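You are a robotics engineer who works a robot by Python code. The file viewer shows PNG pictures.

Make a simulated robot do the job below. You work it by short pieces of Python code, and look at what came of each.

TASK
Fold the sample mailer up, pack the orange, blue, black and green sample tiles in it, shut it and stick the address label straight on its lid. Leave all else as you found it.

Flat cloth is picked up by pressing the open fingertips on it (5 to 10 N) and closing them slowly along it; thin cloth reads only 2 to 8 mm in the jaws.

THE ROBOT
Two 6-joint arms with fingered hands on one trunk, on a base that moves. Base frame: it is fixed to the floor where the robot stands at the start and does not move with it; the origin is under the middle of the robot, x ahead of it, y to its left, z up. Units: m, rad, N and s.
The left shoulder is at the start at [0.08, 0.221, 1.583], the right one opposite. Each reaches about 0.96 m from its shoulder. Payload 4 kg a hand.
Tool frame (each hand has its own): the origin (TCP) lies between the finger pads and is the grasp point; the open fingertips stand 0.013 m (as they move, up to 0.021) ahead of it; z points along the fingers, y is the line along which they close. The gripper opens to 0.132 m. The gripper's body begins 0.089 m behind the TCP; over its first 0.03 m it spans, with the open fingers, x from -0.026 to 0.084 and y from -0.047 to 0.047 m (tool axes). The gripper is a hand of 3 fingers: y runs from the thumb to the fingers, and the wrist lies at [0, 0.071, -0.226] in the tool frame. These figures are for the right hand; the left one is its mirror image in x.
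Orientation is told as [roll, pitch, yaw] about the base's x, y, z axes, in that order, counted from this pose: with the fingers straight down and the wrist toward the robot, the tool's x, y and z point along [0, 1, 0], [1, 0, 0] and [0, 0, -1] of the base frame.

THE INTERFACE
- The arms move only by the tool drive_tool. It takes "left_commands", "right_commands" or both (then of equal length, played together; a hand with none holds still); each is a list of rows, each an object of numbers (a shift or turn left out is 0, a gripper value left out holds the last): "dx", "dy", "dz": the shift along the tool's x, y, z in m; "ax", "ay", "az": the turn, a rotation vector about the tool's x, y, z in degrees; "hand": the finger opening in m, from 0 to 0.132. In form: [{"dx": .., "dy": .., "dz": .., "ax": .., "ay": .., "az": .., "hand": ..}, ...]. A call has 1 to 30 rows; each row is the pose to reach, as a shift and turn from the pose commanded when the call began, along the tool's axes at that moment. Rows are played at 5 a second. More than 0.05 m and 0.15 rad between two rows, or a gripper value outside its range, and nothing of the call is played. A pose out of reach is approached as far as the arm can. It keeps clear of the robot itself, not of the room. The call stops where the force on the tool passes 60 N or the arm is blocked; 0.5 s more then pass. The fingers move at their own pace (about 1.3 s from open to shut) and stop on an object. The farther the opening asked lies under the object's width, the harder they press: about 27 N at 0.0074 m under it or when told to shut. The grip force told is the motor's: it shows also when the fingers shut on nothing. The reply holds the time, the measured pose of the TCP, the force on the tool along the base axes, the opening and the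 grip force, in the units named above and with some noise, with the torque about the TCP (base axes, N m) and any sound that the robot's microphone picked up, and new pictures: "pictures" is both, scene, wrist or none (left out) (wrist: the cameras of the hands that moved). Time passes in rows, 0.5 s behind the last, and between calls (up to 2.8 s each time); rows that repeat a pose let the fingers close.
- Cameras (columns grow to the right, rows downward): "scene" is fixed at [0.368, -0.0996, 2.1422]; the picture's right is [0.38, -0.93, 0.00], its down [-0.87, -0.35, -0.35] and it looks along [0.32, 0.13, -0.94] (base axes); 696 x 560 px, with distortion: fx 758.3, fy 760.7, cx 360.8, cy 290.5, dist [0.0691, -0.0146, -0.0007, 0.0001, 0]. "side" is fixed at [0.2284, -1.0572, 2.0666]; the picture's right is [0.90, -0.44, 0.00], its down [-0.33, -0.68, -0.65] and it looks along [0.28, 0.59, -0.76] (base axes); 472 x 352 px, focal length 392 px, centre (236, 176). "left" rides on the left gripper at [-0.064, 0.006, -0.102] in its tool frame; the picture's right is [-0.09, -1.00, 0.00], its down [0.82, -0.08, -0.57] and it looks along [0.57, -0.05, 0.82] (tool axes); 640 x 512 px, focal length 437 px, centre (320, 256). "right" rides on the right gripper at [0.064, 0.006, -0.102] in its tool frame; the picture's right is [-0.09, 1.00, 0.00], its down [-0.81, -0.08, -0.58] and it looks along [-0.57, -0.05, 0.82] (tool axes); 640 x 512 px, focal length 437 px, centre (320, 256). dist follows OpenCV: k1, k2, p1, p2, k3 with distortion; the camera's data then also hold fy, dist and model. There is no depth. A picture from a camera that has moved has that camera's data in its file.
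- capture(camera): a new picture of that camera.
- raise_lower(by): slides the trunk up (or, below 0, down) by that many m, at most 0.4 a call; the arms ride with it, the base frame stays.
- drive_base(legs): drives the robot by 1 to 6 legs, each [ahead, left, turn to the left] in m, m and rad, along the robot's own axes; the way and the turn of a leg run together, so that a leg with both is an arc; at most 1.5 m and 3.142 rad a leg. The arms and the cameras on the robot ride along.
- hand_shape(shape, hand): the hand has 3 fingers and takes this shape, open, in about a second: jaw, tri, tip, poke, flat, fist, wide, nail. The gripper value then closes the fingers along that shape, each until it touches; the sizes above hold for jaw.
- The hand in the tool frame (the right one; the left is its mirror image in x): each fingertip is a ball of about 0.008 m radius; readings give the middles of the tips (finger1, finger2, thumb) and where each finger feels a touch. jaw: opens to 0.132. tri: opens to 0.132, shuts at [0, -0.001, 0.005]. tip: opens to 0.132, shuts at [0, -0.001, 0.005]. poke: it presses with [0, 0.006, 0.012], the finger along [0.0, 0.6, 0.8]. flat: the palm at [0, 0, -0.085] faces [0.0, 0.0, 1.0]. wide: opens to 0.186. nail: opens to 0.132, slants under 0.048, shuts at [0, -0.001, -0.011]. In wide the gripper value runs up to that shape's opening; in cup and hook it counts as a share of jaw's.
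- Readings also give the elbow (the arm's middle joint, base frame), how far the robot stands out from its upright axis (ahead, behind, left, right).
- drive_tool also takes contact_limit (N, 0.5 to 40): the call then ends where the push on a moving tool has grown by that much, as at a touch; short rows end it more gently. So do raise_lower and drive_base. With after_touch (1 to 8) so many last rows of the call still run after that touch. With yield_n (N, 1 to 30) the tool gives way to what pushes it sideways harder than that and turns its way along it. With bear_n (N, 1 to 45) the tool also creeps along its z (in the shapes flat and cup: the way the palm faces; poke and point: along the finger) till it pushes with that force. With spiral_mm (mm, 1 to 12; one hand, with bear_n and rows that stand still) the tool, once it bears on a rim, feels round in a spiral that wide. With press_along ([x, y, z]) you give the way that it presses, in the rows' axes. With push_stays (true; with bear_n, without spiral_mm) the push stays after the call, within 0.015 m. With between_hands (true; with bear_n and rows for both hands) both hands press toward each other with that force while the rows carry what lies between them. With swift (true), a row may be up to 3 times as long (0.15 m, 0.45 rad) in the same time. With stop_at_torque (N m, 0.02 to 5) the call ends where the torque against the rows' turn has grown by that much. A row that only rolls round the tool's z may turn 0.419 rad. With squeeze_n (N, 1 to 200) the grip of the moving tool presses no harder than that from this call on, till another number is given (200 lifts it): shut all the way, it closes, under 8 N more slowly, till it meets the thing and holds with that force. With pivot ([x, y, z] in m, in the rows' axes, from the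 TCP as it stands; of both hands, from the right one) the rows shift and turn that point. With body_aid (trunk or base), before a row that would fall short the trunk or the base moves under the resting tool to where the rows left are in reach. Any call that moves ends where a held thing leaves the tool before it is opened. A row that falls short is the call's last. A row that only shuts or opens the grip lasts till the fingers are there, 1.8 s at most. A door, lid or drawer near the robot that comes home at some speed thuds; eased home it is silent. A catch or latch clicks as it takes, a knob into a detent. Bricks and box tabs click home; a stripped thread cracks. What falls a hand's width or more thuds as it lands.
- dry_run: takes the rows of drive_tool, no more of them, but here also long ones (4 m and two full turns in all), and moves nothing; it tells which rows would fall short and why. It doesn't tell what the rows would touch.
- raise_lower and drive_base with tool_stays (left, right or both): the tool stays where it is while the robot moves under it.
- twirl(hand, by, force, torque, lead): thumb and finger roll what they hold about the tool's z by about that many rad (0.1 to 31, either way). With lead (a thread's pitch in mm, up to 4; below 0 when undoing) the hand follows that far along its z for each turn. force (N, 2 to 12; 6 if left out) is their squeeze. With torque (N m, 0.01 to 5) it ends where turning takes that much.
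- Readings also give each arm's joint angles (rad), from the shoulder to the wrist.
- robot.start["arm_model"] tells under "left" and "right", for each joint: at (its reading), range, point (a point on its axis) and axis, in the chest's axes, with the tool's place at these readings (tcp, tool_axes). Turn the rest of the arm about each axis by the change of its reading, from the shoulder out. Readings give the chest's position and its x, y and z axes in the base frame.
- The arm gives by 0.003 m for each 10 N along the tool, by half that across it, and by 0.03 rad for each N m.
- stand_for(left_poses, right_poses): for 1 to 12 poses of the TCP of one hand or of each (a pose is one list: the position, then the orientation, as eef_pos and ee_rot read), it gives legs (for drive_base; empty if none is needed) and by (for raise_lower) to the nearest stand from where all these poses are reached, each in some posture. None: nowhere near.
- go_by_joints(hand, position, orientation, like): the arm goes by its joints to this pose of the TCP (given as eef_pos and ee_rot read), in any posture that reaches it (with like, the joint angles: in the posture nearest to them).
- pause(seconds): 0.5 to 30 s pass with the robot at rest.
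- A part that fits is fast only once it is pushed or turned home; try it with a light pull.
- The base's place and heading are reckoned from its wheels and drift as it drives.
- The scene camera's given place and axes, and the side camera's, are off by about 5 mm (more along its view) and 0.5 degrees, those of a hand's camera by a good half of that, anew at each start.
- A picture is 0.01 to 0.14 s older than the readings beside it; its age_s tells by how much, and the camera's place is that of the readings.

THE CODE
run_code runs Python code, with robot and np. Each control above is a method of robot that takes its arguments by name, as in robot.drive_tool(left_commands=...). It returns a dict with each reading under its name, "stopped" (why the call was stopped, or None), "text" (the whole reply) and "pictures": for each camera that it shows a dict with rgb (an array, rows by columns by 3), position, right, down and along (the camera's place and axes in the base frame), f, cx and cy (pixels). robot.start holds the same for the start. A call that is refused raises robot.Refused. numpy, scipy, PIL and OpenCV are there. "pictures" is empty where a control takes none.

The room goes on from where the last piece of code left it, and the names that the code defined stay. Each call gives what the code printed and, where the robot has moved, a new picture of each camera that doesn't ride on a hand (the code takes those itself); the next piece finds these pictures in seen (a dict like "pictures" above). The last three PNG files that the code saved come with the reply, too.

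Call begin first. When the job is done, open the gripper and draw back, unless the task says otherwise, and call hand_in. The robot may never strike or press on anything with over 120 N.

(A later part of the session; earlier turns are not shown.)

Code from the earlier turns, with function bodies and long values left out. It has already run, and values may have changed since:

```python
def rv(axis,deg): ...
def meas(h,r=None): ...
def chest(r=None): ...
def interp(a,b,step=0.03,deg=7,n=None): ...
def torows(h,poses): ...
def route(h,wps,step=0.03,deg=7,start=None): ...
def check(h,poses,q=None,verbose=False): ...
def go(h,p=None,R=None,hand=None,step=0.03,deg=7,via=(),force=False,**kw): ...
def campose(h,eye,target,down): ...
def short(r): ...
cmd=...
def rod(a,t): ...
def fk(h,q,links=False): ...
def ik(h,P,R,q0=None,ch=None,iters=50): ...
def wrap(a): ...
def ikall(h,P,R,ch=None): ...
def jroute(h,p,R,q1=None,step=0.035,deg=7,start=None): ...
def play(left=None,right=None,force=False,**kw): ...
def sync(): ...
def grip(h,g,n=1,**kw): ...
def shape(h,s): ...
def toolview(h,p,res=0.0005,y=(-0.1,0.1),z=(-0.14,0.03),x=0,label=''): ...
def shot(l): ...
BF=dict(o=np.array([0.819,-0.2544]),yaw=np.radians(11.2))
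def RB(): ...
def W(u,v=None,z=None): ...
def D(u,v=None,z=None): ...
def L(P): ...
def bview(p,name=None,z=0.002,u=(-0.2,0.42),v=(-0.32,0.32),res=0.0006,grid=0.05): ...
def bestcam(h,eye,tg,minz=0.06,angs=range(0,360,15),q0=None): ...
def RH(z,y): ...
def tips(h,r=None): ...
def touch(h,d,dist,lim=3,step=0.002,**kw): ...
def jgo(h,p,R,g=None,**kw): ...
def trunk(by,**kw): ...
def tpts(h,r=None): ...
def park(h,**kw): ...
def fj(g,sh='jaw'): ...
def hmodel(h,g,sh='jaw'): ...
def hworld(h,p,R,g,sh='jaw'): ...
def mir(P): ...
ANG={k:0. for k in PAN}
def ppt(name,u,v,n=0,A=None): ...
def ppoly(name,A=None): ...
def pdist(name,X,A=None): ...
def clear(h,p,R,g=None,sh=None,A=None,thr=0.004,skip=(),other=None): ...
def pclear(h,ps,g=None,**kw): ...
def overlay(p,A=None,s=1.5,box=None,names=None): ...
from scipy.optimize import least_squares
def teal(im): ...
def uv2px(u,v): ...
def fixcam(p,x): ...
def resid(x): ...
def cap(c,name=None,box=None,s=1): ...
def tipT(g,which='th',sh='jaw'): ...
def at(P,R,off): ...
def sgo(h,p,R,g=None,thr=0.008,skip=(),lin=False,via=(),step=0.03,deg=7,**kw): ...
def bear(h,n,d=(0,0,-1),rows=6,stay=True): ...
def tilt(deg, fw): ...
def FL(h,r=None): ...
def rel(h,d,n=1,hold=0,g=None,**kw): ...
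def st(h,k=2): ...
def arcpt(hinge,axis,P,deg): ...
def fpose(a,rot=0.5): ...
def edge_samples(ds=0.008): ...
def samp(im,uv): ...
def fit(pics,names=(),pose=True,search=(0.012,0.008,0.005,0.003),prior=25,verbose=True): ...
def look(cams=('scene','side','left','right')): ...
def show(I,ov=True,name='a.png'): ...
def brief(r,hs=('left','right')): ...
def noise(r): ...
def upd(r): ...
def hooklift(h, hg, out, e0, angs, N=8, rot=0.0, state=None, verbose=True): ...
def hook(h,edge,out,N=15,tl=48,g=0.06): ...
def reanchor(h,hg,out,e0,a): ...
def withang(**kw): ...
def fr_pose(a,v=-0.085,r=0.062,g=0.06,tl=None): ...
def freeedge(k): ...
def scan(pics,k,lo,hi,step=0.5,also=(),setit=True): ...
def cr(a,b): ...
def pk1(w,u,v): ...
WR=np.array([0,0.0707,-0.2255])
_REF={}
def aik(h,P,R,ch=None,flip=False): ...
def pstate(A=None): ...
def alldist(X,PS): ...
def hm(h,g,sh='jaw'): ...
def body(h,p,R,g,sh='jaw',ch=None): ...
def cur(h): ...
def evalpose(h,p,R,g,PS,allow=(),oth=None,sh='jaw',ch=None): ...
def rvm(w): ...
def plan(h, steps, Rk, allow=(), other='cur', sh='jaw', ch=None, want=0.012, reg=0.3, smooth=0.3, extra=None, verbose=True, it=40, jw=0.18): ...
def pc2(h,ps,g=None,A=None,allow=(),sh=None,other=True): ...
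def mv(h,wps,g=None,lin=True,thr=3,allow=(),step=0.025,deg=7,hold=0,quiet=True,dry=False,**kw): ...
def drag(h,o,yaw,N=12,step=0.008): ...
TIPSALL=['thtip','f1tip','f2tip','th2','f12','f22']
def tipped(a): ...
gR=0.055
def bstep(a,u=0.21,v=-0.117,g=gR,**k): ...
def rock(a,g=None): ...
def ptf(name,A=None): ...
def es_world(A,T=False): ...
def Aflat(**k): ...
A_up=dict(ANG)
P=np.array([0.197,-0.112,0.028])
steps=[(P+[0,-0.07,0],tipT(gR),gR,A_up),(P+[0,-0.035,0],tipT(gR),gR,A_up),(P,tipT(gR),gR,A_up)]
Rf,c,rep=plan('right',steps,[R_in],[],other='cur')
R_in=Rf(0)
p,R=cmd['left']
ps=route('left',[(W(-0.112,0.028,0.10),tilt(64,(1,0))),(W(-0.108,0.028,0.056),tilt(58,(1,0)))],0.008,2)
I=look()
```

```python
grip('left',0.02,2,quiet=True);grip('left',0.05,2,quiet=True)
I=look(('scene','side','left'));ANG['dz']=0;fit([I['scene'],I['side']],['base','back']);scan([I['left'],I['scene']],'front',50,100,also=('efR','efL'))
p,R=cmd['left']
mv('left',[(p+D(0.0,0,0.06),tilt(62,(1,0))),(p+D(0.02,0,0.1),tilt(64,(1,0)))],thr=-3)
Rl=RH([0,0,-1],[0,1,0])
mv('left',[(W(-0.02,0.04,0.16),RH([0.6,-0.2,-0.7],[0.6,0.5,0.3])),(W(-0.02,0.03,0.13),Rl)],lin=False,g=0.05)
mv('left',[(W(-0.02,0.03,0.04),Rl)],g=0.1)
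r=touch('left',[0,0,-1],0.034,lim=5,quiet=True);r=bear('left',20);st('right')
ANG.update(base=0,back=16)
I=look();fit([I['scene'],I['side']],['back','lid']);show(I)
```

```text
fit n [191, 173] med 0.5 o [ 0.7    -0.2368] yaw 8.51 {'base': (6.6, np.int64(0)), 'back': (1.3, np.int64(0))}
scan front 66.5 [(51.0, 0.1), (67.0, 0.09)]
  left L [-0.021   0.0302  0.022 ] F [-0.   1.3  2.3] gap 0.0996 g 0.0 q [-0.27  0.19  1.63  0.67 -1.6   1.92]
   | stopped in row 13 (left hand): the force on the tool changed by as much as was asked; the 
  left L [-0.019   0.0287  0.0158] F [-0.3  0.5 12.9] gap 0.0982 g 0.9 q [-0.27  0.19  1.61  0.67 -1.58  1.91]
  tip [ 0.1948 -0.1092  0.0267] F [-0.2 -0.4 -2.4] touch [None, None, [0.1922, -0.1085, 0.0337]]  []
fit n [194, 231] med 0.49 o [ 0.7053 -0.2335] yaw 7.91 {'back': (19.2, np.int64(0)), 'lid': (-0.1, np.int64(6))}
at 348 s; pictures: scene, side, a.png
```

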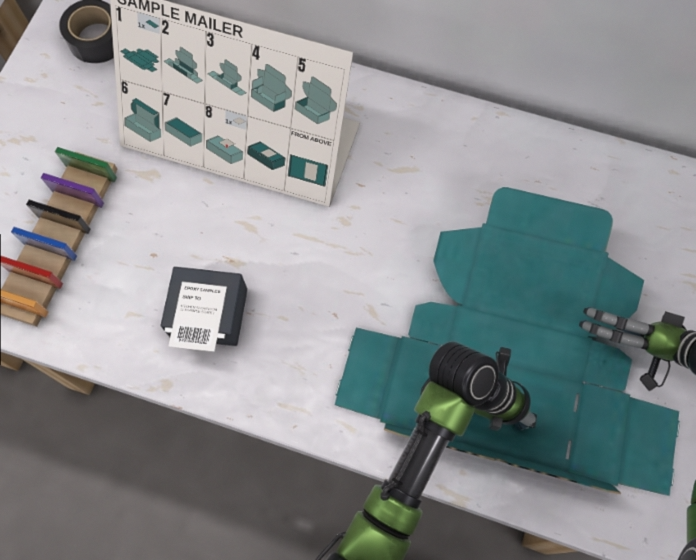

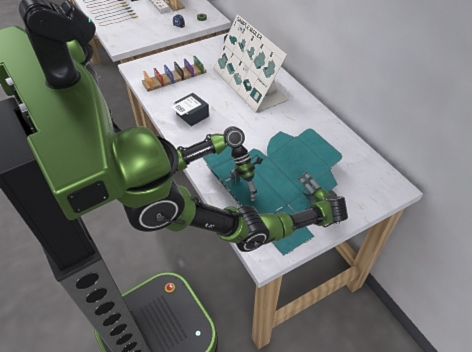

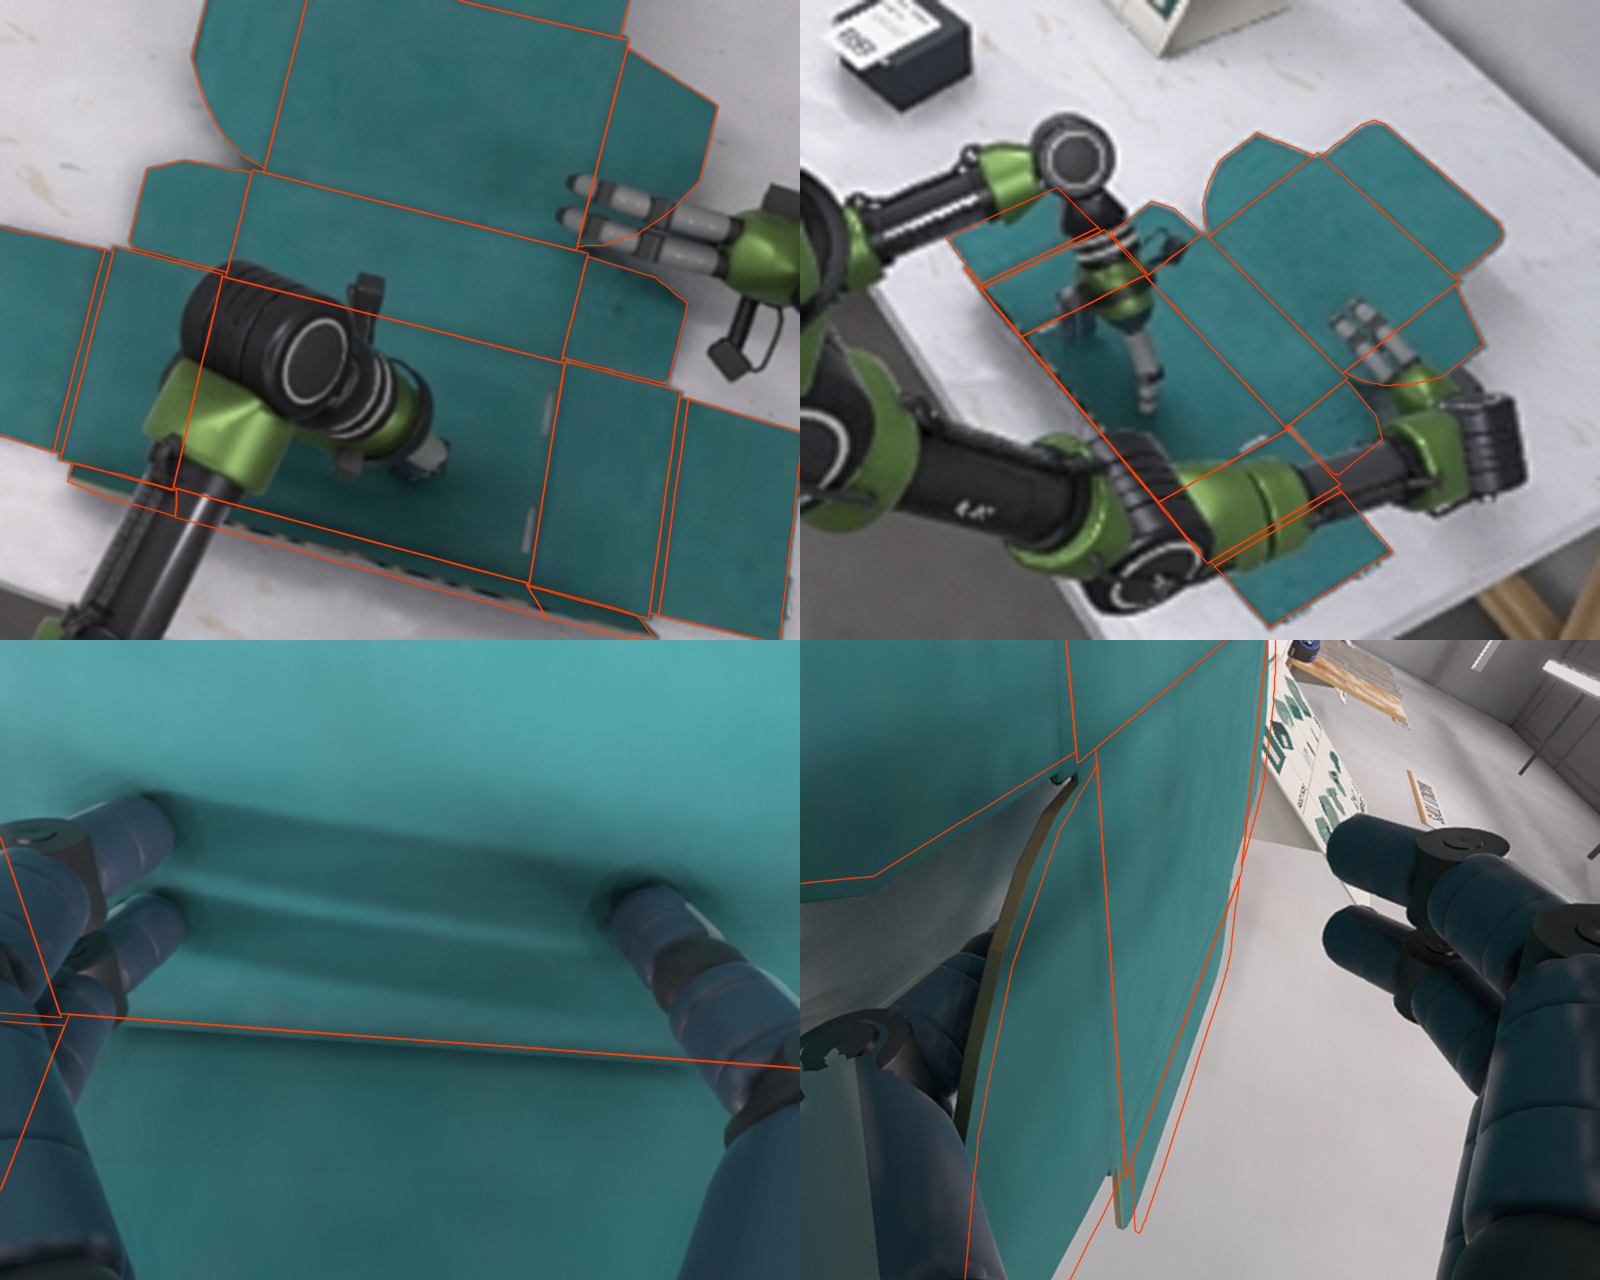

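```python
ANG['front']=72
def rp(rep): print([(float(x[0][0]),)+x[0][1:]+(float(x[1]),x[2]) for x in rep])
def bstep(a,u=0.195,v=-0.108,g=gR,**k):
    A=withang(back=a,lid=np.interp(a,[15,60,135],[2,6,12]),**k);return (ppt('lid',u,v,-0.009,A),tipT(g),g,A)
al=[(['lid','wingR'],['thtip'],0.03),(['lid','wingR'],['th2'],0.008)]
print(tips('right')[2],bstep(16)[0])
R1=cmd['right'][1]
RfB,c,rep=plan('right',[bstep(a) for a in np.linspace(18,80,7)],[R1,RH([0,1,-0.1],[-0.6,0,0.8]),RH([-0.1,1,-0.1],[-0.9,0,0.4])],al);rp(rep)
angs=np.arange(18,80.1,2);ps=[(at(bstep(a)[0],RfB((a-18)/62),tipT(gR)),RfB((a-18)/62)) for a in angs]
ps0=route('right',[ps[0]],0.004,2);print(len(ps0),check('right',ps0+ps))
print(evalpose('left',*cur('left')[:3],pstate(bstep(80)[3]),[(['base','table'],TIPSALL,0.03)])[1])
play(right=ps0+ps[:12]+[ps[11]]*2,quiet=True);st('right')
play(right=ps[12:]+[ps[-1]]*2,quiet=True);st('right')
ANG.update(bstep(80)[3]);I=look();fit([I['scene'],I['side']],['back','lid']);show(I)
```

```text
[ 0.1902 -0.1097  0.0267] [ 0.1927 -0.108   0.0268]
cost 1.12 worst ((np.float64(6.6), 'table', 'th1'), 0) joint (np.float64(0.17), 3, 0)
   z [ 0.16  0.99 -0.05] y [-0.54  0.13  0.83]
   z [0.05 0.97 0.24] y [-0.73 -0.13  0.68]
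   z [-0.44  0.89 -0.05] y [-0.72 -0.33  0.61]
[(6.6, 'table', 'th1', 0.17, 3), (8.9, 'wingR', 'th2', 0.18, 3), (9.3, 'wingR', 'th2', 0.19, 3), (9.5, 'wingR', 'th2', 0.18, 3), (9.8, 'wingR', 'th2', 0.2, 3), (10.2, 'wingR', 'th2', 0.23, 6), (10.7, 'wingR', 'th2', 0.18, 6)]
5 (0, (0.18, 36, array([ 0.22,  0.67,  0.  ,  0.73,  1.13, -1.55, -2.83])), array([ 0.22,  0.67,  0.  ,  0.73,  1.13, -1.55, -2.83]))
(np.float64(23.7), 'lid', 'cam')
  tip [ 0.1698 -0.1077  0.0716] F [ 1.5  1.5 -2.4] touch [None, None, [0.1639, -0.1074, 0.0771]]  []
  tip [ 0.099  -0.107   0.1179] F [ 1.7  0.8 -0.4] touch [None, None, [0.0919, -0.1086, 0.1183]]  []
fit n [182, 205] med 0.51 o [ 0.7038 -0.2334] yaw 7.78 {'back': (81.0, np.int64(0)), 'lid': (4.2, np.int64(4))}
at 356 s; pictures: scene, side, a.png
```

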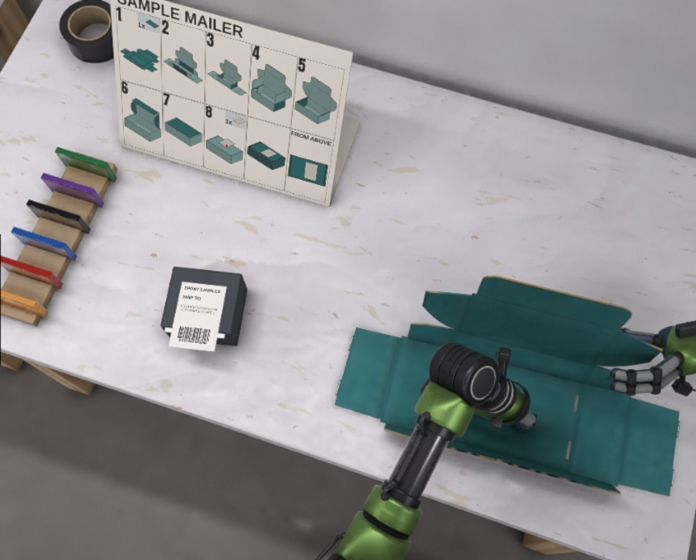

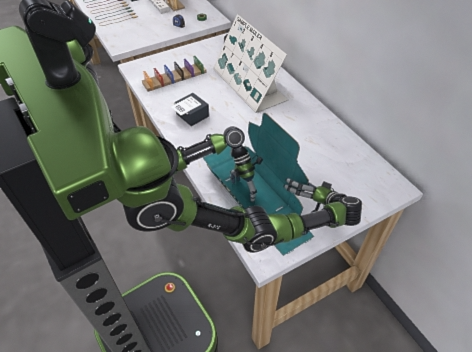

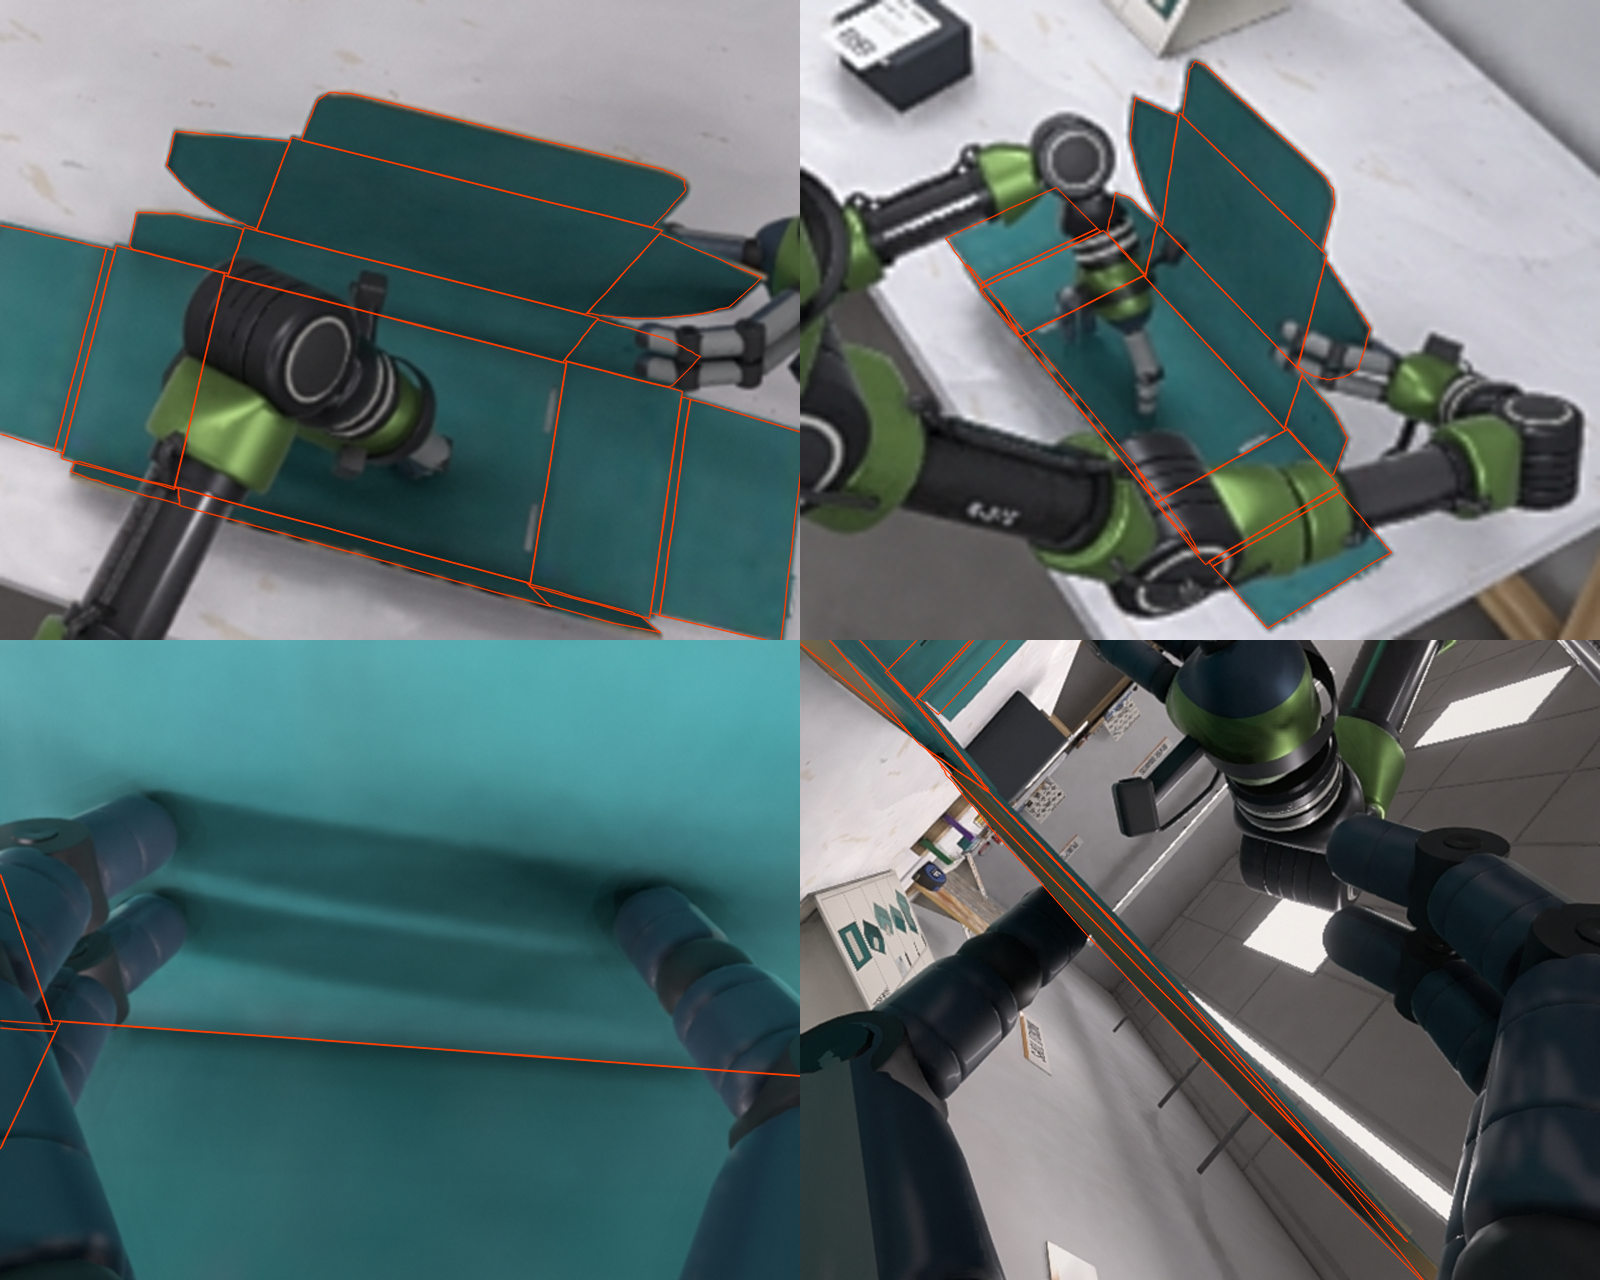

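```python
def Aback(a): return withang(back=a,lid=np.interp(a,[15,80,135],[1,4,10]))
FLAT=['base','table','sideL','topL','inL','sideR','topR','inR']
best=[]
for ang in range(0,360,15):
    y=np.array([np.cos(np.radians(ang)),np.sin(np.radians(ang)),0]);R=RH([0,0,-1],y)
    for g in(0.07,0.1):
        for u0 in(-0.01,0.01):
            v0=0.27-abs(y[1])*(g/2+0.008)-0.012*abs(y[0]);p=W(u0,v0,0.0155)
            if abs(u0)+abs(y[0])*(g/2+0.008)+0.012*abs(y[1])>0.066: continue
            ws=[evalpose('left',p,R,g,pstate(Aback(a)),[(FLAT,TIPSALL,0.03)]) for a in(90,115,138)]
            w=min(x[1] for x in ws);m=ws[0][3].min()
            if m>0.08 and w[0]>-3: print(ang,g,u0,round(v0,3),w,m.round(2),ws[0][2].round(2))
for which,g,guess in[('th',0.055,[cmd['right'][1],RH([-0.2,1,-0.4],[-0.7,0,0.6])]),('th',0.03,[cmd['right'][1],RH([-0.2,1,-0.6],[-0.7,0,0.6])]),('th',0.006,[RH([-0.4,1,-0.1],[0.3,0,1]),RH([-0.3,1,-0.6],[0.3,0.5,1])]),('th',0.06,[RH([-0.4,1,-0.1],[0.3,0,1]),RH([-0.3,1,-0.6],[0.3,0.5,1])])]:
    steps=[(ppt('lid',0.185,-0.10,-0.009,Aback(a)),tipT(g,which),g,Aback(a)) for a in np.linspace(75,137,6)]
    Rf,c,rep=plan('right',steps,guess,al,other=None);rp(rep)
```

```text
90 0.07 -0.01 0.227 (np.float64(0.4), 'wingL', 'th1') 0.15 [ 0.17  0.23  0.    1.55  0.72 -1.86  1.56]
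90 0.07 0.01 0.227 (np.float64(2.5), 'wingL', 'body') 0.17 [ 0.16  0.28  0.    1.48  0.71 -1.84  1.55]
105 0.07 -0.01 0.225 (np.float64(1.6), 'wingL', 'body') 0.3 [ 0.17  0.18  0.    1.62  0.7  -1.7   1.77]
120 0.07 -0.01 0.227 (np.float64(0.5), 'ebL', 'th1') 0.46 [ 0.16  0.13  0.    1.68  0.65 -1.55  1.98]
135 0.07 -0.01 0.231 (np.float64(-2.6), 'ebL', 'th1') 0.6 [ 0.16  0.09  0.    1.73  0.57 -1.41  2.2 ]
150 0.07 -0.01 0.238 (np.float64(14.0), 'ebL', 'th1') 0.56 [ 0.14  0.06  0.    1.77  0.44 -1.28  2.44]
150 0.07 0.01 0.238 (np.float64(13.0), 'ebL', 'th1') 0.56 [ 0.13  0.11  0.    1.71  0.44 -1.27  2.45]
165 0.07 -0.01 0.247 (np.float64(26.8), 'inL', 'f11') 0.29 [ 0.12  0.03  0.    1.8   0.28 -1.19  2.71]
165 0.07 0.01 0.247 (np.float64(26.8), 'inL', 'f11') 0.29 [ 0.12  0.09  0.    1.73  0.28 -1.18  2.72]
195 0.07 0.01 0.247 (np.float64(26.8), 'inL', 'f11') 0.08 [ 0.03  0.08  0.    1.75 -0.15 -1.14 -2.92]
210 0.07 -0.01 0.238 (np.float64(16.7), 'wingL', 'body') 0.41 [-0.04  0.04  0.    1.79 -0.36 -1.23 -2.59]
210 0.07 0.01 0.238 (np.float64(16.1), 'wingL', 'body') 0.41 [-0.04  0.09  0.    1.72 -0.36 -1.22 -2.59]
225 0.07 -0.01 0.231 (np.float64(3.5), 'wingL', 'f20') 0.66 [-0.09  0.07  0.    1.75 -0.52 -1.35 -2.3 ]
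225 0.07 0.01 0.231 (np.float64(5.9), 'wingL', 'body') 0.67 [-0.09  0.13  0.    1.69 -0.52 -1.34 -2.3 ]
225 0.1 0.01 0.221 (np.float64(-2.8), 'wingL', 'body') 0.66 [-0.11  0.13  0.    1.68 -0.53 -1.35 -2.28]
240 0.07 0.01 0.227 (np.float64(1.1), 'wingL', 'body') 0.52 [-0.12  0.17  0.    1.63 -0.63 -1.48 -2.05]
255 0.07 0.01 0.225 (np.float64(1.0), 'wingL', 'body') 0.37 [-0.13  0.21  0.    1.57 -0.69 -1.64 -1.83]
cost 30.76 worst ((np.float64(-8.2), 'wingR', 'f11'), 4) joint (np.float64(0.09), 6, 0)
   z [0.17 0.98 0.1 ] y [-0.94  0.13  0.3 ]
   z [-0.72  0.63 -0.3 ] y [-0.63 -0.4   0.66]
[(6.4, 'wingR', 'th1', 0.09, 6), (9.0, 'lid', 'th2', 0.2, 6), (9.7, 'lid', 'th2', 0.24, 6), (-7.4, 'wingR', 'f20', 0.23, 6), (-8.2, 'wingR', 'f11', 0.19, 6), (5.6, 'wingR', 'f1tip', 0.11, 6)]
cost 34.09 worst ((np.float64(-8.3), 'wingR', 'f11'), 3) joint (np.float64(0.1), 6, 0)
   z [0.33 0.93 0.16] y [-0.9   0.26  0.34]
   z [-0.77  0.64 -0.09] y [-0.33 -0.27  0.9 ]
[(4.2, 'wingR', 'th1', 0.1, 6), (7.7, 'wingR', 'th1', 0.37, 6), (-0.0, 'wingR', 'f20', 0.47, 6), (-8.3, 'wingR', 'f11', 0.44, 5), (-2.0, 'wingR', 'f1tip', 0.26, 5), (4.3, 'wingR', 'th1', 0.18, 3)]
cost 34.18 worst ((np.float64(-5.2), 'lid', 'f1tip'), 0) joint (np.float64(-0.0), 3, 0)
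   z [-0.25  0.86 -0.44] y [0.43 0.51 0.75]
   z [-0.83  0.48 -0.29] y [-0.29  0.07  0.96]
[(-5.2, 'lid', 'f1tip', -0.0, 3), (-4.0, 'lid', 'f1tip', 0.05, 3), (-1.5, 'lid', 'f1tip', 0.1, 5), (2.0, 'lid', 'f1tip', 0.1, 5), (6.1, 'lid', 'f1tip', 0.12, 5), (6.3, 'wingR', 'th1', 0.15, 5)]
cost 10.26 worst ((np.float64(0.9), 'wingR', 'th1'), 0) joint (np.float64(0.03), 3, 0)
   z [-0.22  0.91 -0.35] y [0.38 0.41 0.83]
   z [-0.83  0.55 -0.1 ] y [-0.35 -0.37  0.86]
[(0.9, 'wingR', 'th1', 0.03, 3), (6.1, 'lid', 'f1tip', 0.11, 5), (9.0, 'lid', 'th2', 0.09, 5), (9.2, 'lid', 'th2', 0.1, 5), (9.1, 'lid', 'th2', 0.11, 5), (8.4, 'wingR', 'th1', 0.14, 5)]
at 356 s; pictures: none, as the robot has not moved
```

```python
FLIP={'left':False,'right':False}
def body(h,p,R,g,sh='jaw',ch=None):
    M,nm=hm(h,g,sh);q,mg,el=aik(h,p,R,ch,FLIP[h]);w=p+R@WR;c,Rc=ch or chest();s=c+Rc@_REF[h]['s']
    X=np.vstack([p+M[:,:3]@R.T,w+(el-w)*np.array([.16,.33,.5,.66,.83,1])[:,None],el+(s-el)*np.array([.2,.4,.6])[:,None]])
    return L(X),np.r_[M[:,3],.05,.042,.042,.05,.055,.07,.06,.055,.055],nm,q,mg
R1=cmd['right'][1]
for fl in(False,True):
    FLIP['right']=fl
    for g,uu,guess in[(0.055,0.195,[R1,RH([-0.3,1,-0.3],[-0.9,-0.2,0.3])]),(0.08,0.195,[R1,RH([-0.3,1,-0.3],[-0.9,-0.2,0.3])]),(0.055,0.21,[R1,RH([0.1,1,-0.5],[-1,0,0])]),(0.04,0.195,[RH([0,1,0],[-1,0,0.2]),RH([0,1,-0.1],[-1,0,-0.3])])]:
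        steps=[(ppt('lid',uu,-0.108,-0.009,Aback(a)),tipT(g),g,Aback(a)) for a in np.linspace(80,136,9)]
        print(fl,g,uu);Rf,c,rep=plan('right',steps,guess,al,other=None)
FLIP['right']=False
```

```text
False 0.055 0.195
cost 38.22 worst ((np.float64(-6.3), 'wingR', 'f22'), 8) joint (np.float64(0.11), 6, 0)
   z [ 0.04  1.   -0.05] y [-0.96  0.05  0.26]
   z [-0.16  0.98 -0.1 ] y [-0.93 -0.11  0.36]
False 0.08 0.195
cost 0.74 worst ((np.float64(7.3), 'front', 'f1tip'), 8) joint (np.float64(0.15), 6, 8)
   z [-0.6   0.64 -0.48] y [-0.75 -0.23  0.62]
   z [ 0.03  0.87 -0.48] y [-0.98  0.12  0.15]
False 0.055 0.21
cost 1.66 worst ((np.float64(4.8), 'front', 'f1tip'), 8) joint (np.float64(0.13), 6, 8)
   z [-0.55  0.65 -0.53] y [-0.79 -0.22  0.57]
   z [ 0.02  0.7  -0.71] y [-1.    0.07  0.04]
False 0.04 0.195
cost 3.74 worst ((np.float64(8.0), 'wingR', 'th1'), 0) joint (np.float64(0.04), 6, 2)
   z [0.11 0.99 0.05] y [-0.87  0.07  0.49]
   z [ 0.23  0.9  -0.36] y [ 0.16 -0.4  -0.9 ]
True 0.055 0.195
cost 0.06 worst ((np.float64(11.3), 'wingR', 'th2'), 8) joint (np.float64(0.18), 3, 0)
   z [-0.6   0.73 -0.33] y [-0.8  -0.54  0.26]
   z [-0.52  0.76 -0.4 ] y [-0.75 -0.62 -0.21]
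True 0.08 0.195
cost 0.55 worst ((np.float64(7.2), 'wingR', 'f20'), 7) joint (np.float64(0.18), 3, 0)
   z [-0.61  0.68 -0.42] y [-0.75 -0.66  0.04]
   z [-0.29  0.87 -0.39] y [-0.96 -0.25  0.15]
True 0.055 0.21
cost 0.16 worst ((np.float64(10.0), 'efR', 'f1tip'), 8) joint (np.float64(0.18), 4, 8)
   z [-0.59  0.54 -0.59] y [-0.8  -0.32  0.51]
   z [-0.07  0.34 -0.94] y [-0.95 -0.3  -0.04]
True 0.04 0.195
cost 0.07 worst ((np.float64(11.2), 'wingR', 'th2'), 0) joint (np.float64(0.18), 3, 0)
   z [-0.52  0.8  -0.31] y [-0.85 -0.53  0.06]
   z [-0.41  0.82 -0.4 ] y [-0.75 -0.55 -0.37]
at 356 s; pictures: none, as the robot has not moved
```

```python
play(right=ps[::-1][:21]+[ps[::-1][20]]*2,quiet=True);st('right')
ANG.update(back=48,lid=0);I=look(('scene','side'));fit(list(I.values()),['back','lid'],search=(0.03,0.02,0.01,0.005,0.003))
yv=np.array([np.cos(np.radians(162)),np.sin(np.radians(162)),0]);RflapL=RH([0,0,-1],yv)
p,R=cmd['left']
mv('left',[(p+D(0,0,0.015),R)],thr=-9);mv('left',[(p+D(0,0,0.1),R),(W(-0.01,0.17,0.12),RH([0,0,-1],[-0.7,0.7,0])),(W(0.0,0.243,0.1),RflapL),(W(0.0,0.243,0.035),RflapL)],g=0.09)
r=touch('left',[0,0,-1],0.028,lim=3,quiet=True);r=bear('left',32);print(tips('left'),tpts('left'))
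g=0.08
def bstep(a,uu=0.195,v=-0.108): return (ppt('lid',uu,v,-0.009,Aback(a)),tipT(g),g,Aback(a))
A0,A1=42,136
RfB,c,rep=plan('right',[bstep(a) for a in np.linspace(A0,A1,13)],[cmd['right'][1],RH([-0.6,0.64,-0.48],[-0.75,-0.23,0.62]),RH([0.03,0.87,-0.48],[-0.98,0.12,0.15])],al);rp(rep)
```

```text
tip [ 0.1719 -0.1084  0.0721] F [ 0.   0.1 -0.3] touch [None, None, None]  []
fit n [186, 225] med 0.56 o [ 0.7048 -0.2333] yaw 7.8 {'back': (43.5, np.int64(0)), 'lid': (-1.0, np.int64(6))}
  left L [-0.0007  0.245   0.0166] F [-0.  -0.2  0.1] gap 0.0913 g 0.1 q [ 0.13  0.06  1.78  0.31 -1.22  2.66]
   | stopped in row 7 (left hand): the force on the tool changed by as much as was asked; the c
  left L [-0.0002  0.2454  0.0157] F [-2.3  0.9 24.3] gap 0.0894 g 0.2 q [ 0.13  0.07  1.76  0.31 -1.21  2.66]
[[-0.0486  0.2737  0.011 ]
 [-0.0566  0.2509  0.0109]
 [ 0.0507  0.229   0.0116]] [array([-0.0527,  0.2726,  0.0018]), array([-0.0595,  0.2521,  0.0032]), array([0.0549, 0.2253, 0.0021])]
cost 1.48 worst ((np.float64(7.2), 'front', 'f1tip'), 12) joint (np.float64(0.16), 6, 12)
   z [0.14 0.94 0.31] y [-0.68 -0.14  0.72]
   z [-0.6   0.68 -0.42] y [-0.74 -0.29  0.6 ]
   z [ 0.05  0.89 -0.45] y [-0.98  0.13  0.15]
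[(8.2, 'wingR', 'th1', 0.17, 3), (8.3, 'wingR', 'th1', 0.23, 3), (8.8, 'wingR', 'th2', 0.3, 3), (9.2, 'wingR', 'th2', 0.33, 6), (9.7, 'wingR', 'th2', 0.29, 6), (10.2, 'wingR', 'th2', 0.24, 6), (10.8, 'wingR', 'th2', 0.17, 6), (10.6, 'wingR', 'th2', 0.24, 6), (10.3, 'wingR', 'th2', 0.27, 6), (10.0, 'wingR', 'th2', 0.28, 6), (9.7, 'wingR', 'th2', 0.26, 6), (9.4, 'wingR', 'th2', 0.22, 6), (7.2, 'front', 'f1tip', 0.16, 6)]
at 370 s; pictures: scene, side
```

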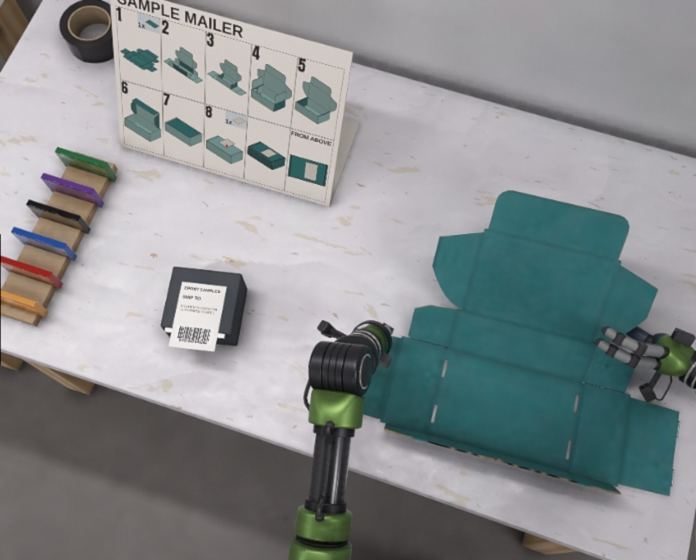

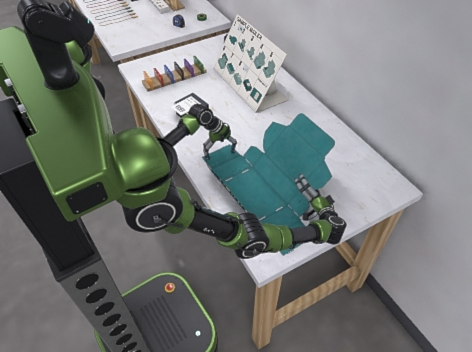

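```python
def bpose(a): 
    R=RfB(np.clip((a-A0)/(A1-A0),0,1));return (at(bstep(a)[0],R,tipT(g)),R,g)
ps=route('right',[bpose(39)],0.004,2)
play(right=ps+[ps[-1]]*2,quiet=True);st('right')
play(right=[bpose(a) for a in np.arange(41,99.1,2)]+[bpose(99)]*2,quiet=True);st('right')
ANG.update(Aback(99));I=look(('scene','side'));fit(list(I.values()),['back','lid'])
play(right=[bpose(a) for a in np.arange(101,127.1,2)]+[bpose(127)]*2,quiet=True);st('right')
ANG.update(Aback(127));I=look();fit([I['scene'],I['side']],['back','lid']);show(I)
```

```text
tip [ 0.1702 -0.1102  0.0693] F [-0.1 -0.1  0. ] touch [None, None, None]  []
  tip [ 0.0608 -0.1077  0.1198] F [ 1.2 -0.  -0.1] touch [None, None, [0.0524, -0.1068, 0.1193]]  []
fit n [121, 241] med 0.51 o [ 0.7019 -0.2353] yaw 7.83 {'back': (97.4, np.int64(0)), 'lid': (6.3, np.int64(11))}
  tip [ 0.0036 -0.1076  0.0971] F [ 2.2 -1.2  1. ] touch [None, None, [-0.0015, -0.1074, 0.0919]]  []
fit n [171, 342] med 0.5 o [ 0.7039 -0.2352] yaw 7.71 {'back': (477.9, np.int64(91)), 'lid': (-699.2, np.int64(29))}
at 383 s; pictures: scene, side, a.png
```

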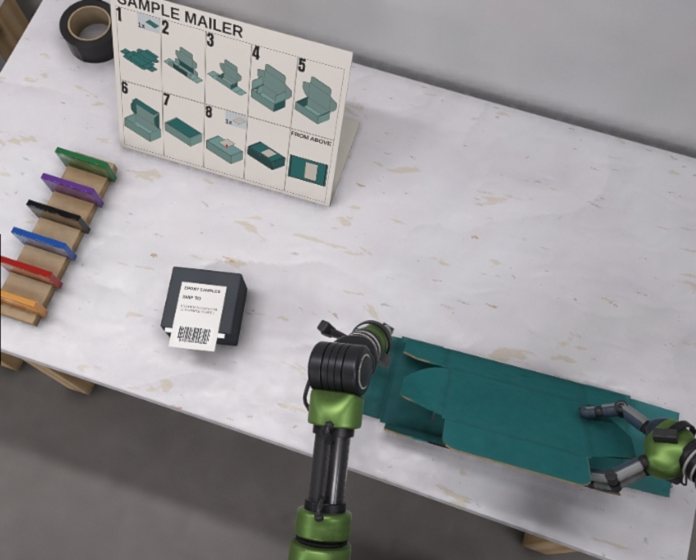

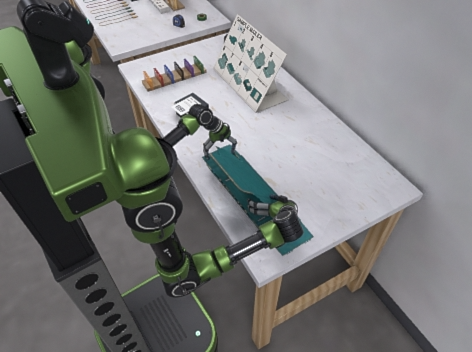

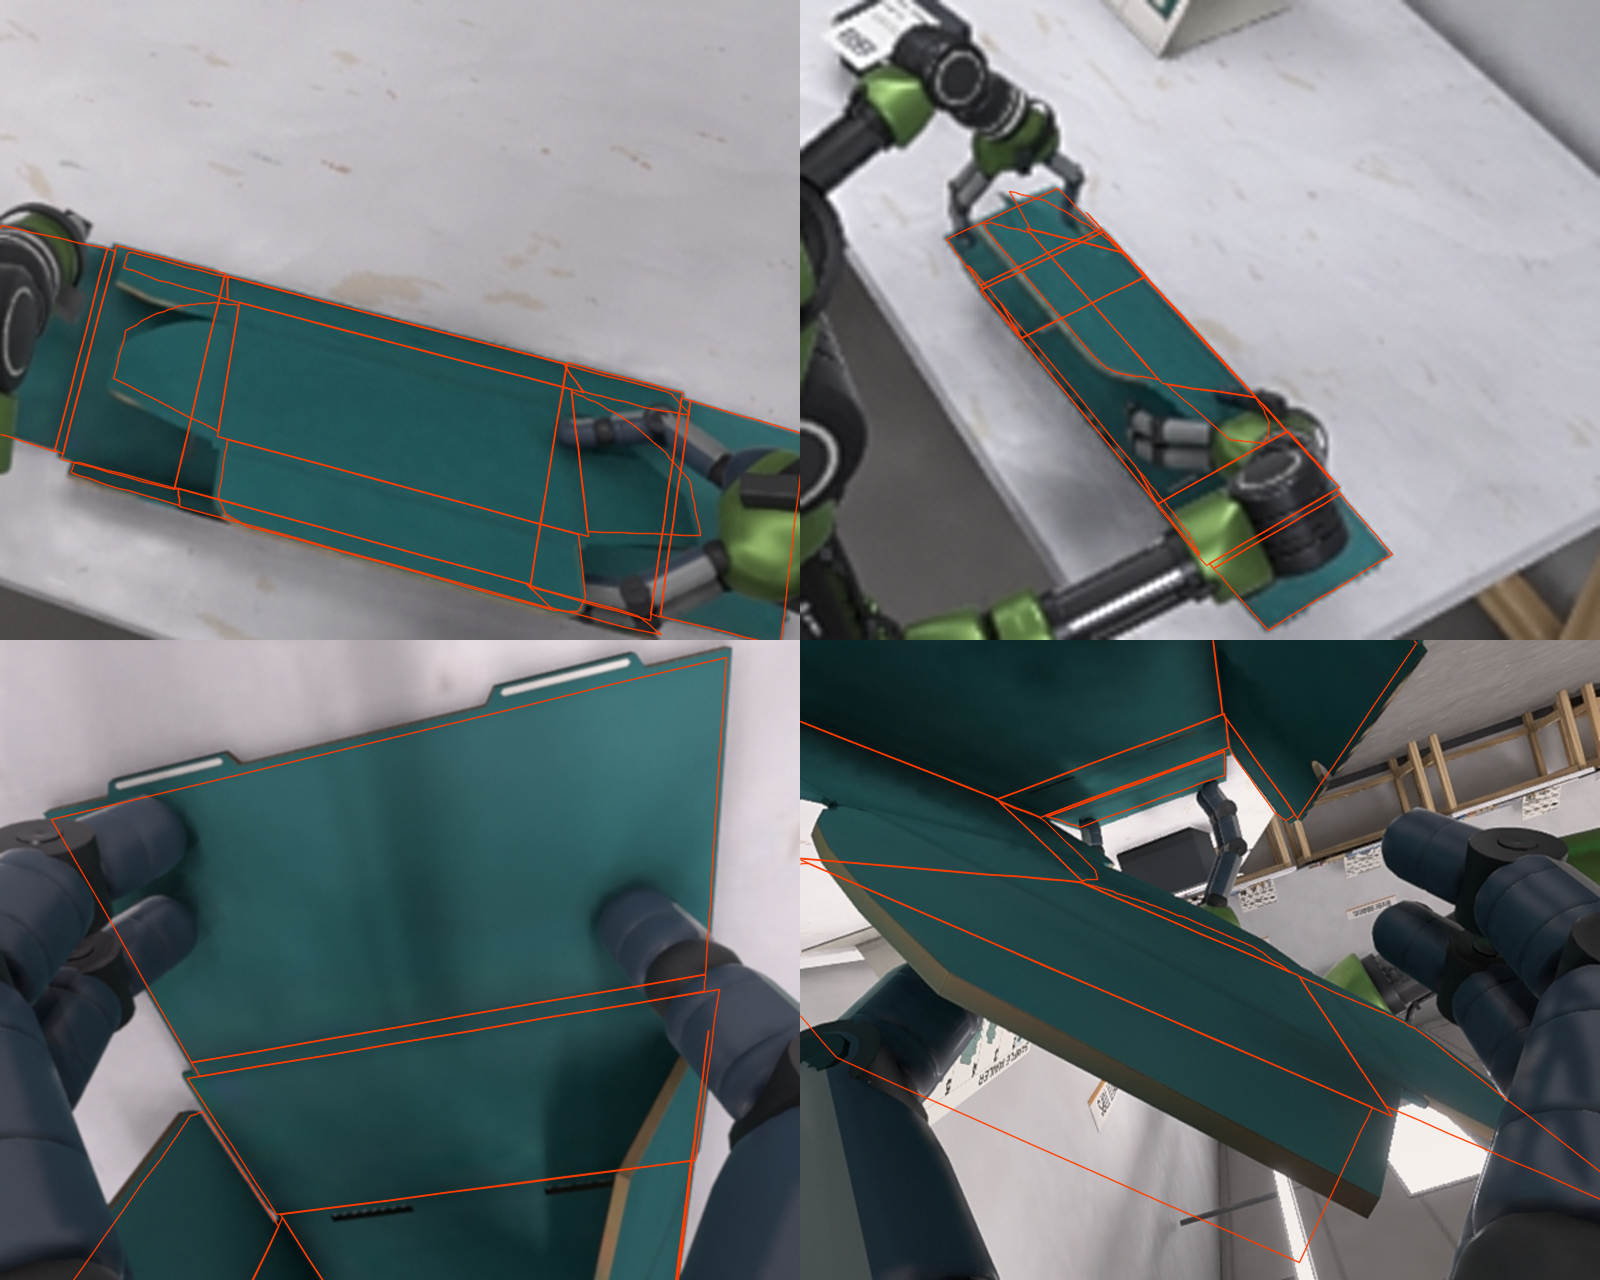

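```python
_ls=least_squares
_fit=fit
def fit(pics,names=(),lim=25,**kw):
    global least_squares
    names=list(names);x0=np.r_[BF['o'],BF['yaw'],[np.radians(ANG[k]) for k in names]];w=np.r_[0.08,0.08,0.4,[np.radians(lim)]*len(names)]
    least_squares=lambda f,x,**k:_ls(f,np.clip(x,x0-w+1e-6,x0+w-1e-6),bounds=(x0-w,x0+w),**k)
    try: _fit(pics,names,**kw)
    finally: least_squares=_ls
play(right=[bpose(a) for a in np.arange(125,66,-2.5)]+[bpose(66)]*3,quiet=True);st('right')
ANG.update(back=85,lid=0);I=look();fit([I['scene'],I['side']],['back','lid','wingR','wingL'],search=(0.03,0.02,0.01,0.005,0.003));show(I)
```

```text
tip [ 0.1287 -0.1083  0.1055] F [ 0.1  0.2 -0.3] touch [None, None, None]  []
fit n [146, 244] med 0.49 o [ 0.7018 -0.2345] yaw 7.94 {'back': (82.5, np.int64(1)), 'lid': (4.1, np.int64(4)), 'wingR': (1.1, np.int64(19)), 'wingL': (0.3, np.int64(36))}
at 388 s; pictures: scene, side, a.png
```

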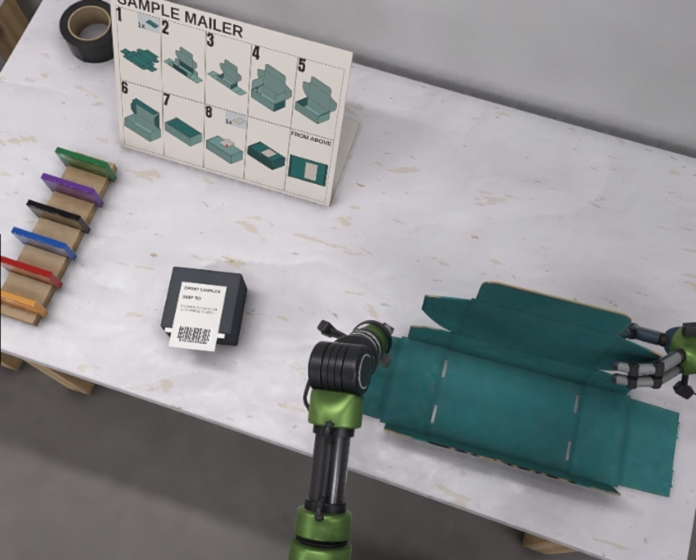

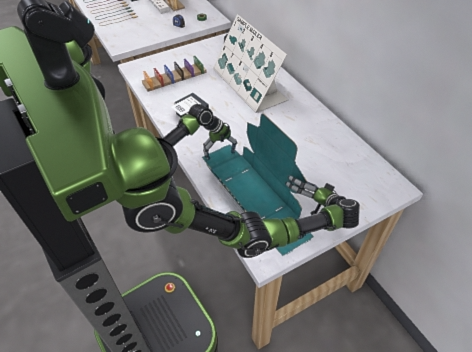

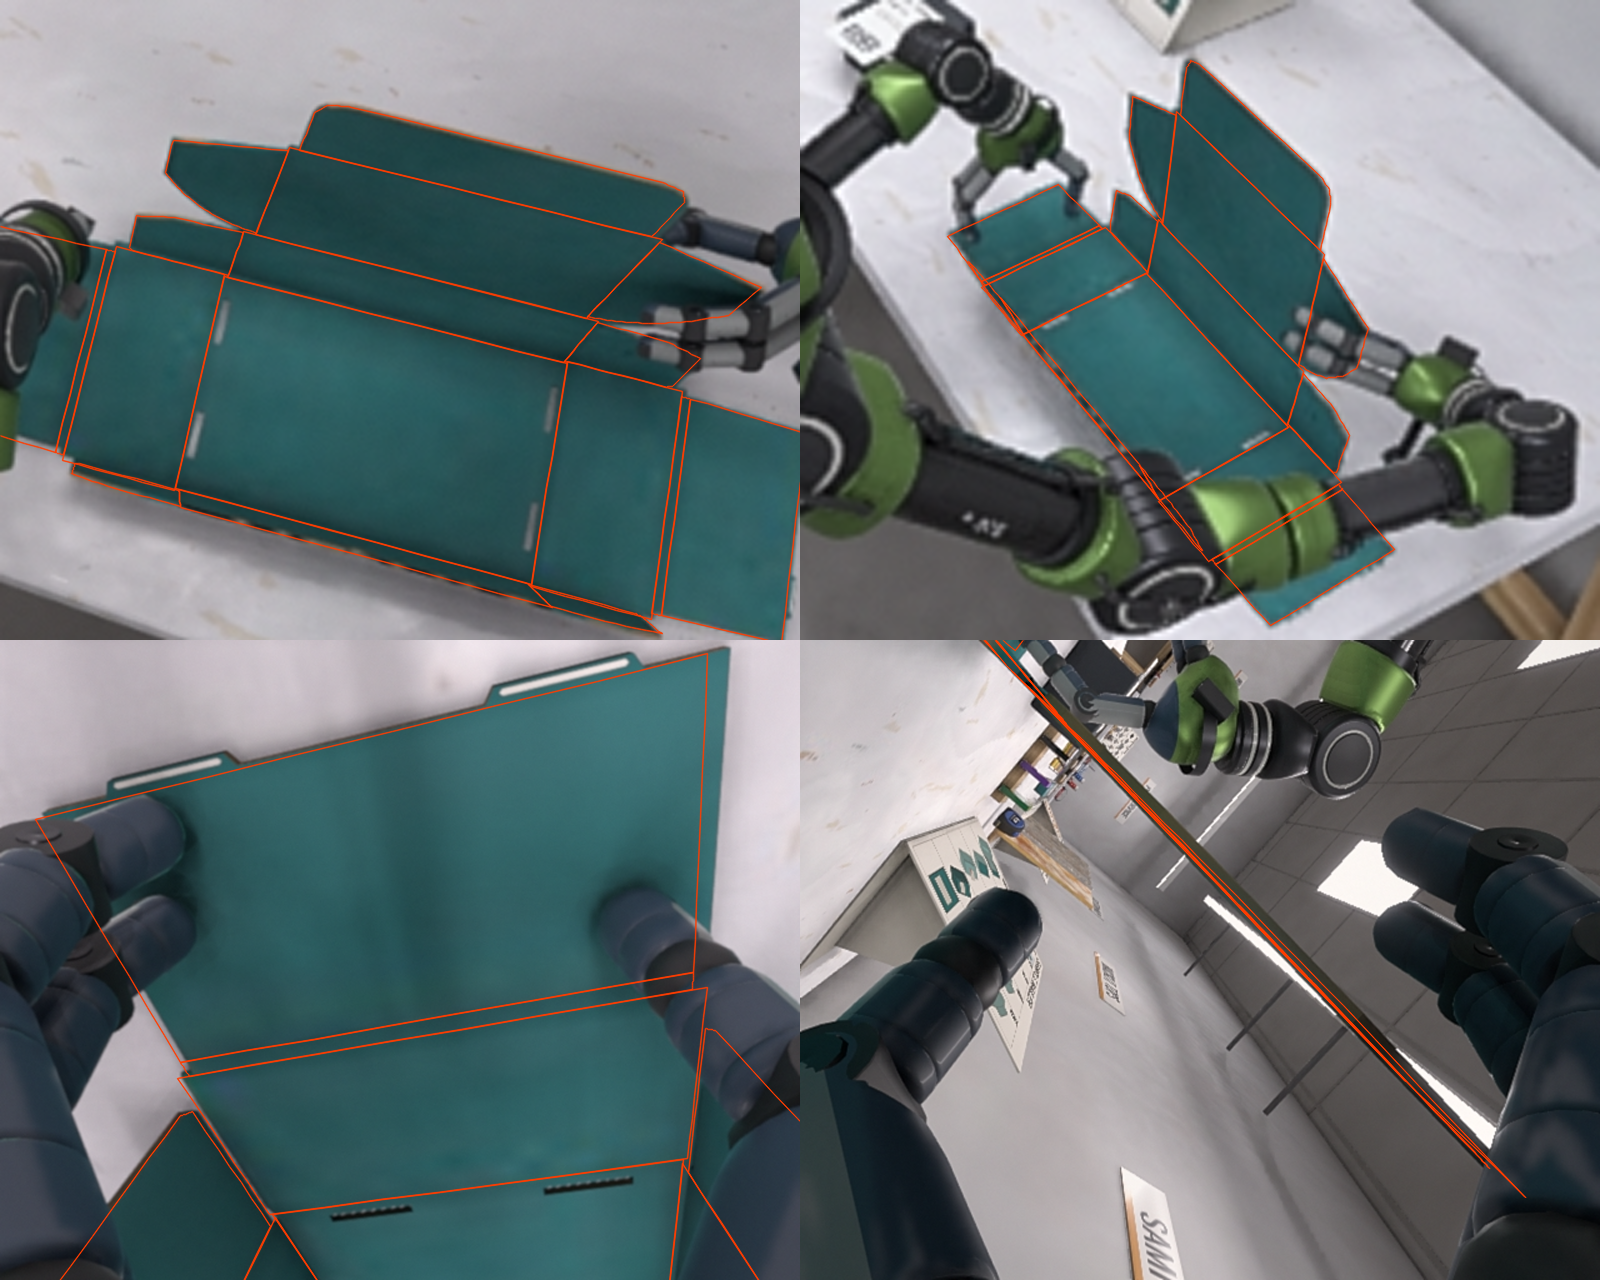

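```python
ANG.update(wingR=0,wingL=0)
play(right=[bpose(a) for a in np.arange(68,131.1,2.25)]+[bpose(131)]*2,quiet=True);st('right')
play(right=[bpose(a) for a in np.arange(129,66,-2.5)]+[bpose(68)]*3,quiet=True);st('right')
ANG.update(back=86,lid=3);I=look();fit([I['scene'],I['side'],I['right']],['back','lid'],search=(0.02,0.01,0.005,0.003));scan([I['left'],I['scene']],'front',60,100,also=('efL','efR'));show(I)
```

```text
tip [-0.0036 -0.1077  0.0937] F [ 2.  -0.4  0.9] touch [None, None, [-0.0082, -0.1072, 0.0874]]  []
  tip [ 0.1266 -0.1137  0.12  ] F [-0.4 -5.7 32.9] touch [None, [0.077, -0.1812, 0.1986], None]  []
fit n [144, 238, 56] med 0.51 o [ 0.7034 -0.2358] yaw 7.47 {'back': (86.2, np.int64(4)), 'lid': (4.2, np.int64(15))}
scan front 71.5 [(69.0, 0.01), (71.5, 0.11)]
at 401 s; pictures: scene, side, a.png
```

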